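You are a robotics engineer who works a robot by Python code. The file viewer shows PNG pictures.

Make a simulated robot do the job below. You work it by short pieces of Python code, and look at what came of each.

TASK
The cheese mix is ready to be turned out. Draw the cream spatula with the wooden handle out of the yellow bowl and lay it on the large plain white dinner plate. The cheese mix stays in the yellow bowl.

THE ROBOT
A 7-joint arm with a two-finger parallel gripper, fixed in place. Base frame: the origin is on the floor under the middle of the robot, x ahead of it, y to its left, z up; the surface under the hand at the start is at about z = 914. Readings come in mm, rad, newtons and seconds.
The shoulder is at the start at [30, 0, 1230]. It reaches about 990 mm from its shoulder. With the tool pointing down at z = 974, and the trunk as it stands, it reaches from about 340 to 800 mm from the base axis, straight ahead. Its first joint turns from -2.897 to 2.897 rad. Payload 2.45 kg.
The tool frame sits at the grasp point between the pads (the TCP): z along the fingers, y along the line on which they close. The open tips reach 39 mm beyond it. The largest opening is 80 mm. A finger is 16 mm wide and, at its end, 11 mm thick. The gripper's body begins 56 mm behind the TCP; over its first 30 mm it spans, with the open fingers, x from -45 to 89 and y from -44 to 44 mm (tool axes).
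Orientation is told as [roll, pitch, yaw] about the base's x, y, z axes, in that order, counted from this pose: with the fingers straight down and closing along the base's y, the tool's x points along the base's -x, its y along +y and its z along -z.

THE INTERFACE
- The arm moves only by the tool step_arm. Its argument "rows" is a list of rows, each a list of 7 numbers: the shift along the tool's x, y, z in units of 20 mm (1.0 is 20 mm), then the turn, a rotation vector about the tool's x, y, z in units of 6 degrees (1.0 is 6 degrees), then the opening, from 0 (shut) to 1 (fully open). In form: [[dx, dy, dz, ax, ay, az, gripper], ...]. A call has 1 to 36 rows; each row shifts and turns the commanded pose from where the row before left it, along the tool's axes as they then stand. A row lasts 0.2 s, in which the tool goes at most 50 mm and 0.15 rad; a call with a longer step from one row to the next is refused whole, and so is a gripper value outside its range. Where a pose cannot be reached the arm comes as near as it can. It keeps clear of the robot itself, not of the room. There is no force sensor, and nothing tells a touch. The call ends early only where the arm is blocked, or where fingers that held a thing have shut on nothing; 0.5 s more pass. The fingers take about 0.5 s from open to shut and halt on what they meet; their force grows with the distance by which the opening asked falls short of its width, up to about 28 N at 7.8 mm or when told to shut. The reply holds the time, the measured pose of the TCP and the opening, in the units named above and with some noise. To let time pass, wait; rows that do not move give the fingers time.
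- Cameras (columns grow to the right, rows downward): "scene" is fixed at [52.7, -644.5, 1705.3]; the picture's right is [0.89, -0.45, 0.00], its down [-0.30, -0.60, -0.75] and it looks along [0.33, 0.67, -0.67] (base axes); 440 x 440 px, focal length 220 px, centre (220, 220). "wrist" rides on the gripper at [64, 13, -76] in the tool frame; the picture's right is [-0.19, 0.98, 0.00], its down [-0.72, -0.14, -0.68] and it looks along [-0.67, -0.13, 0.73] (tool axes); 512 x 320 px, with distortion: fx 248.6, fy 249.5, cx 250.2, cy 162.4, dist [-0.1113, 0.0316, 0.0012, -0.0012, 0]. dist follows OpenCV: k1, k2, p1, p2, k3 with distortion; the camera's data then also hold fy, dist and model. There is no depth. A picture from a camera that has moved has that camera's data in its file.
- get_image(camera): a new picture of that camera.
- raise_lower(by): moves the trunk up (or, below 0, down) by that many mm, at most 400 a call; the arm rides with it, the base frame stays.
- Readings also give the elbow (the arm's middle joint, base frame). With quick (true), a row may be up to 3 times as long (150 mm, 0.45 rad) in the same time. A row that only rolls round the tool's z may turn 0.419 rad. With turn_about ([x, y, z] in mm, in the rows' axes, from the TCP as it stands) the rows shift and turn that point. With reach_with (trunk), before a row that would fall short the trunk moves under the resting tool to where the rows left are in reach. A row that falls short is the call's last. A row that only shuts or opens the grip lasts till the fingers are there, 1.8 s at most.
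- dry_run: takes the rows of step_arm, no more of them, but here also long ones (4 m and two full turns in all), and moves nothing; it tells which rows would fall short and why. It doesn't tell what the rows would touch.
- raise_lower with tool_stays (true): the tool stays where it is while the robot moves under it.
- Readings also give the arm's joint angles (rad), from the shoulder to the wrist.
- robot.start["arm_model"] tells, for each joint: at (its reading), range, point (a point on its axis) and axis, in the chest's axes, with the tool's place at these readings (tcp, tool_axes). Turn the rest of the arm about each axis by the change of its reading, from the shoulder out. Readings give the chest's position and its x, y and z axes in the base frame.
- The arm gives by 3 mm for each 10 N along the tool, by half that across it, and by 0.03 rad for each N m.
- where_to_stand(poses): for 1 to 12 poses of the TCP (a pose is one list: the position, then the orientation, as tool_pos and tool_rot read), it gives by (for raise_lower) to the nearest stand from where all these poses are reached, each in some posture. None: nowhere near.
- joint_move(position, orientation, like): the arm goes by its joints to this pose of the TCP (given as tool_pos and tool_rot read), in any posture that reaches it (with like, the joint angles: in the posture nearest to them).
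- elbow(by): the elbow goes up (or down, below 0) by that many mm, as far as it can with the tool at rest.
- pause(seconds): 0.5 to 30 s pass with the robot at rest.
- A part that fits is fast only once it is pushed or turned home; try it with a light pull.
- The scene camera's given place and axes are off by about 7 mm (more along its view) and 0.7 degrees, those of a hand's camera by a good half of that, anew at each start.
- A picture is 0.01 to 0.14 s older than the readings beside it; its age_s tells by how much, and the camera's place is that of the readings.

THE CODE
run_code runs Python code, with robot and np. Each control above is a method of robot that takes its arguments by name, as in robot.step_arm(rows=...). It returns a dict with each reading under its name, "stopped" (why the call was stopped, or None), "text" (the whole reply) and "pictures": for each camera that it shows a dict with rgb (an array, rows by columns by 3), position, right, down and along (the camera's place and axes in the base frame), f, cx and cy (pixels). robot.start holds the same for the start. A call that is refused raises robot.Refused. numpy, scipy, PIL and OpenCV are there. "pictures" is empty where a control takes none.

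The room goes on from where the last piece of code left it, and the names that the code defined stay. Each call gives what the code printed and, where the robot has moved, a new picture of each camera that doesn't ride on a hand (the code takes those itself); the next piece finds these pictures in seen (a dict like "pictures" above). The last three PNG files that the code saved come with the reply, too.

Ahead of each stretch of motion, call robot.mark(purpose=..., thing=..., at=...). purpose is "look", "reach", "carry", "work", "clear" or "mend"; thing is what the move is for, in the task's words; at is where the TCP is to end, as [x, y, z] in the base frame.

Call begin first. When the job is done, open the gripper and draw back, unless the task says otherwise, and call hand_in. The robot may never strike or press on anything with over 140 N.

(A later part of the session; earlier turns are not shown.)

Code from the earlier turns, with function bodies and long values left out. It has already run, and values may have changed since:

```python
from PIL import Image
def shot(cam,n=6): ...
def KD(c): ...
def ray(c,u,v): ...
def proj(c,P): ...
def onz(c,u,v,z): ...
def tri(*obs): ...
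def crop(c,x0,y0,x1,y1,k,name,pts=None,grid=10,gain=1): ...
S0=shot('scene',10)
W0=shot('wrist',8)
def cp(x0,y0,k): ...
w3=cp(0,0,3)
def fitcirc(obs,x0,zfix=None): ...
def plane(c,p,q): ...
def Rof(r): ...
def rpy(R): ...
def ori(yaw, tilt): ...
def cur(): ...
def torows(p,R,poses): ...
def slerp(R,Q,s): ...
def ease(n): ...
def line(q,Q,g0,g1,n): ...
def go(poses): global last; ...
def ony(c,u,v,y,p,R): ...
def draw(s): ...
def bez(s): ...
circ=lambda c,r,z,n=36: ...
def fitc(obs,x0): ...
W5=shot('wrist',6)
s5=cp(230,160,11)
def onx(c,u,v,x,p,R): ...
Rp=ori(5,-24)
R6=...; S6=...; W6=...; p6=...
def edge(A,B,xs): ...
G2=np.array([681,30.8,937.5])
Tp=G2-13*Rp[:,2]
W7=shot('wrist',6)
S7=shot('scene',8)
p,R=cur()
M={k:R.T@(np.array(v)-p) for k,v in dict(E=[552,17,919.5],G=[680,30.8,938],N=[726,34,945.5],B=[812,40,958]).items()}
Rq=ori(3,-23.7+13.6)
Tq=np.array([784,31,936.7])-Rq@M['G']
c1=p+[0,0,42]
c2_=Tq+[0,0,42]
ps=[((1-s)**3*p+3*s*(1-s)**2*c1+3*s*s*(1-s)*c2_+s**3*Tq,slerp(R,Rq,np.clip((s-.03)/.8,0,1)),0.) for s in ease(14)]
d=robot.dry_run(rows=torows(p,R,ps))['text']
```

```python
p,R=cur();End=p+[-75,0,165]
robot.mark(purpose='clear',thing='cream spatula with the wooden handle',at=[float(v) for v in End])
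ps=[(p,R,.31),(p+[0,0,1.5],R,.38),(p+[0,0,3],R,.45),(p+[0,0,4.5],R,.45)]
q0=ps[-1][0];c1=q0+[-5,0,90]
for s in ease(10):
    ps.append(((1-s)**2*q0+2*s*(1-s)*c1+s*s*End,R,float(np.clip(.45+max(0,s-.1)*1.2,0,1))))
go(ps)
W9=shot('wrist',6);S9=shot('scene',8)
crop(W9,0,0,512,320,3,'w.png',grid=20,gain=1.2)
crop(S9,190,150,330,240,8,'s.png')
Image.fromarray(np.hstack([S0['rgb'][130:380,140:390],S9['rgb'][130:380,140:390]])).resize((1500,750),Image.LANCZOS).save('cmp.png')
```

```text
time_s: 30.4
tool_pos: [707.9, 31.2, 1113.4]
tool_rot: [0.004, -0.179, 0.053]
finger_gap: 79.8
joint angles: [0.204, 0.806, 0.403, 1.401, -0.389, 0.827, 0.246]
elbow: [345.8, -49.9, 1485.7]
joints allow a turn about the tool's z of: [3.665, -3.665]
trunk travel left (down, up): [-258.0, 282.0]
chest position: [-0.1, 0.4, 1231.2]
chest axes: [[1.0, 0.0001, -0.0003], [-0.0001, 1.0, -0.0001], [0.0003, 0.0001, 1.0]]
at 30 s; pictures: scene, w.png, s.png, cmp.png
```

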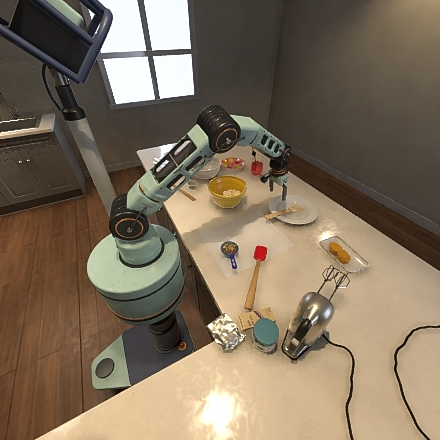

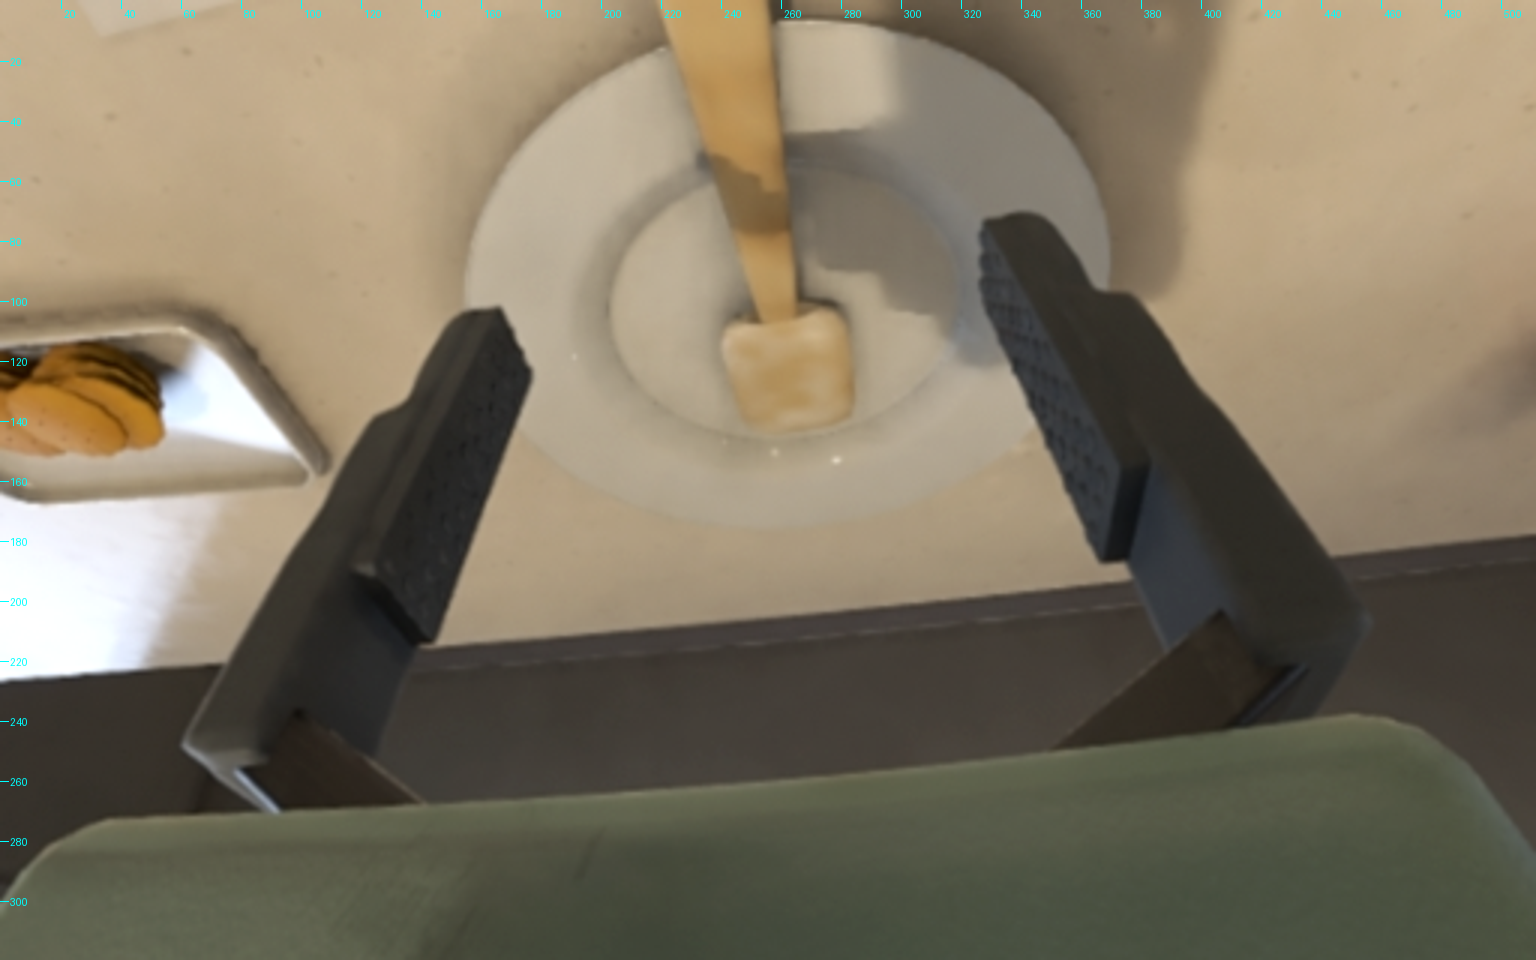

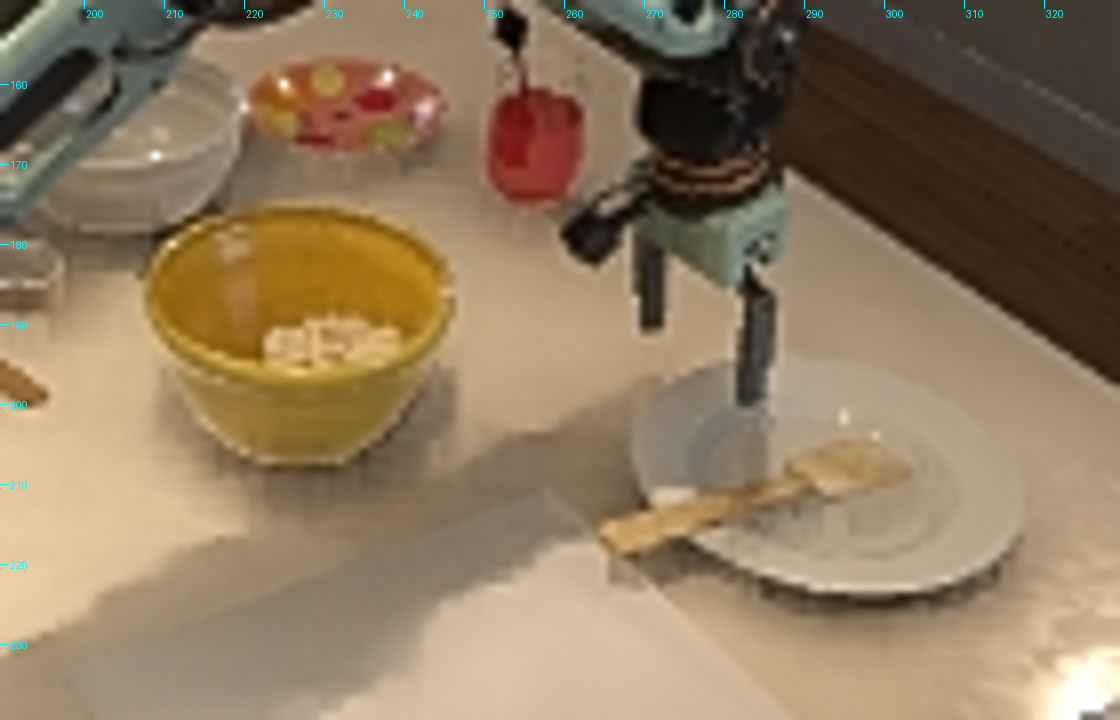

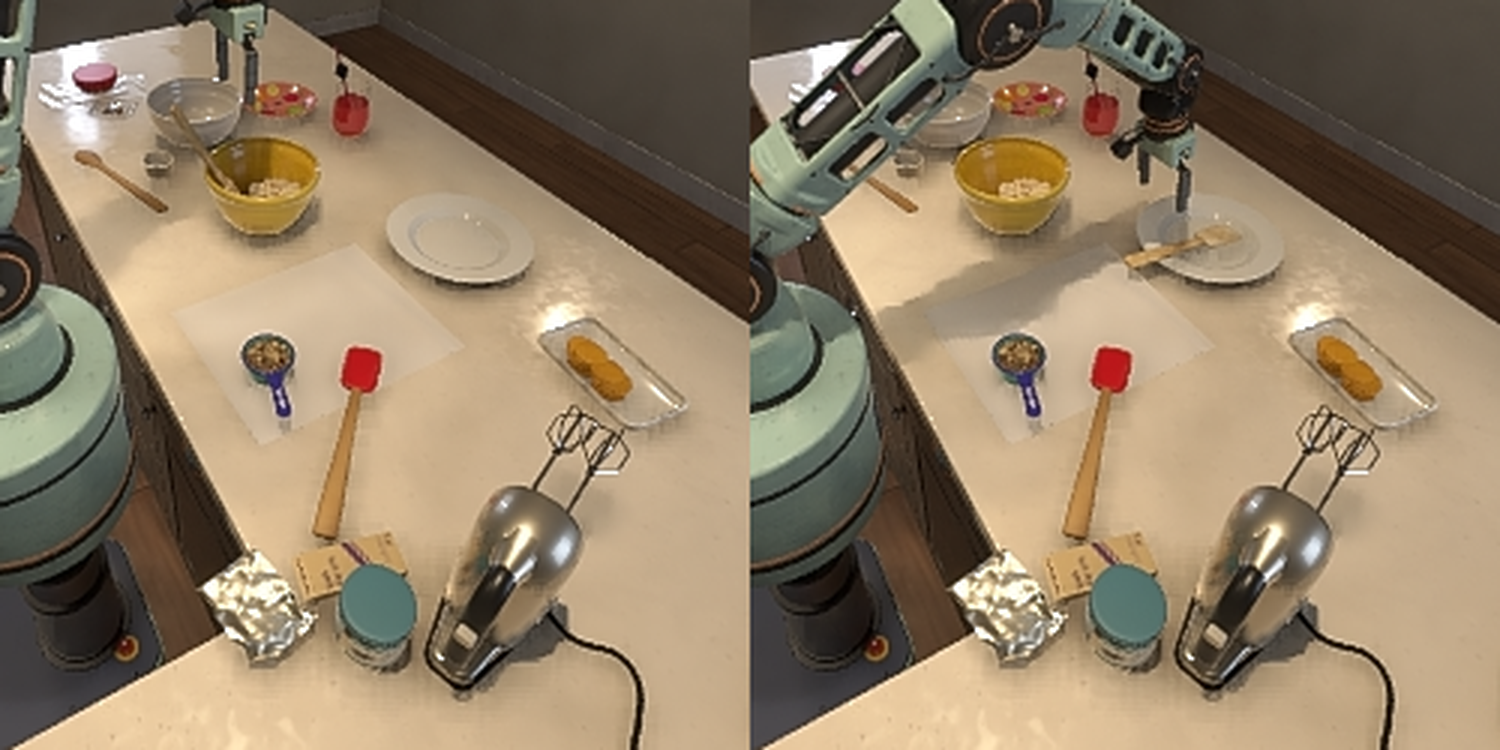

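Request:
hand_in()

```text
Handed in.
```

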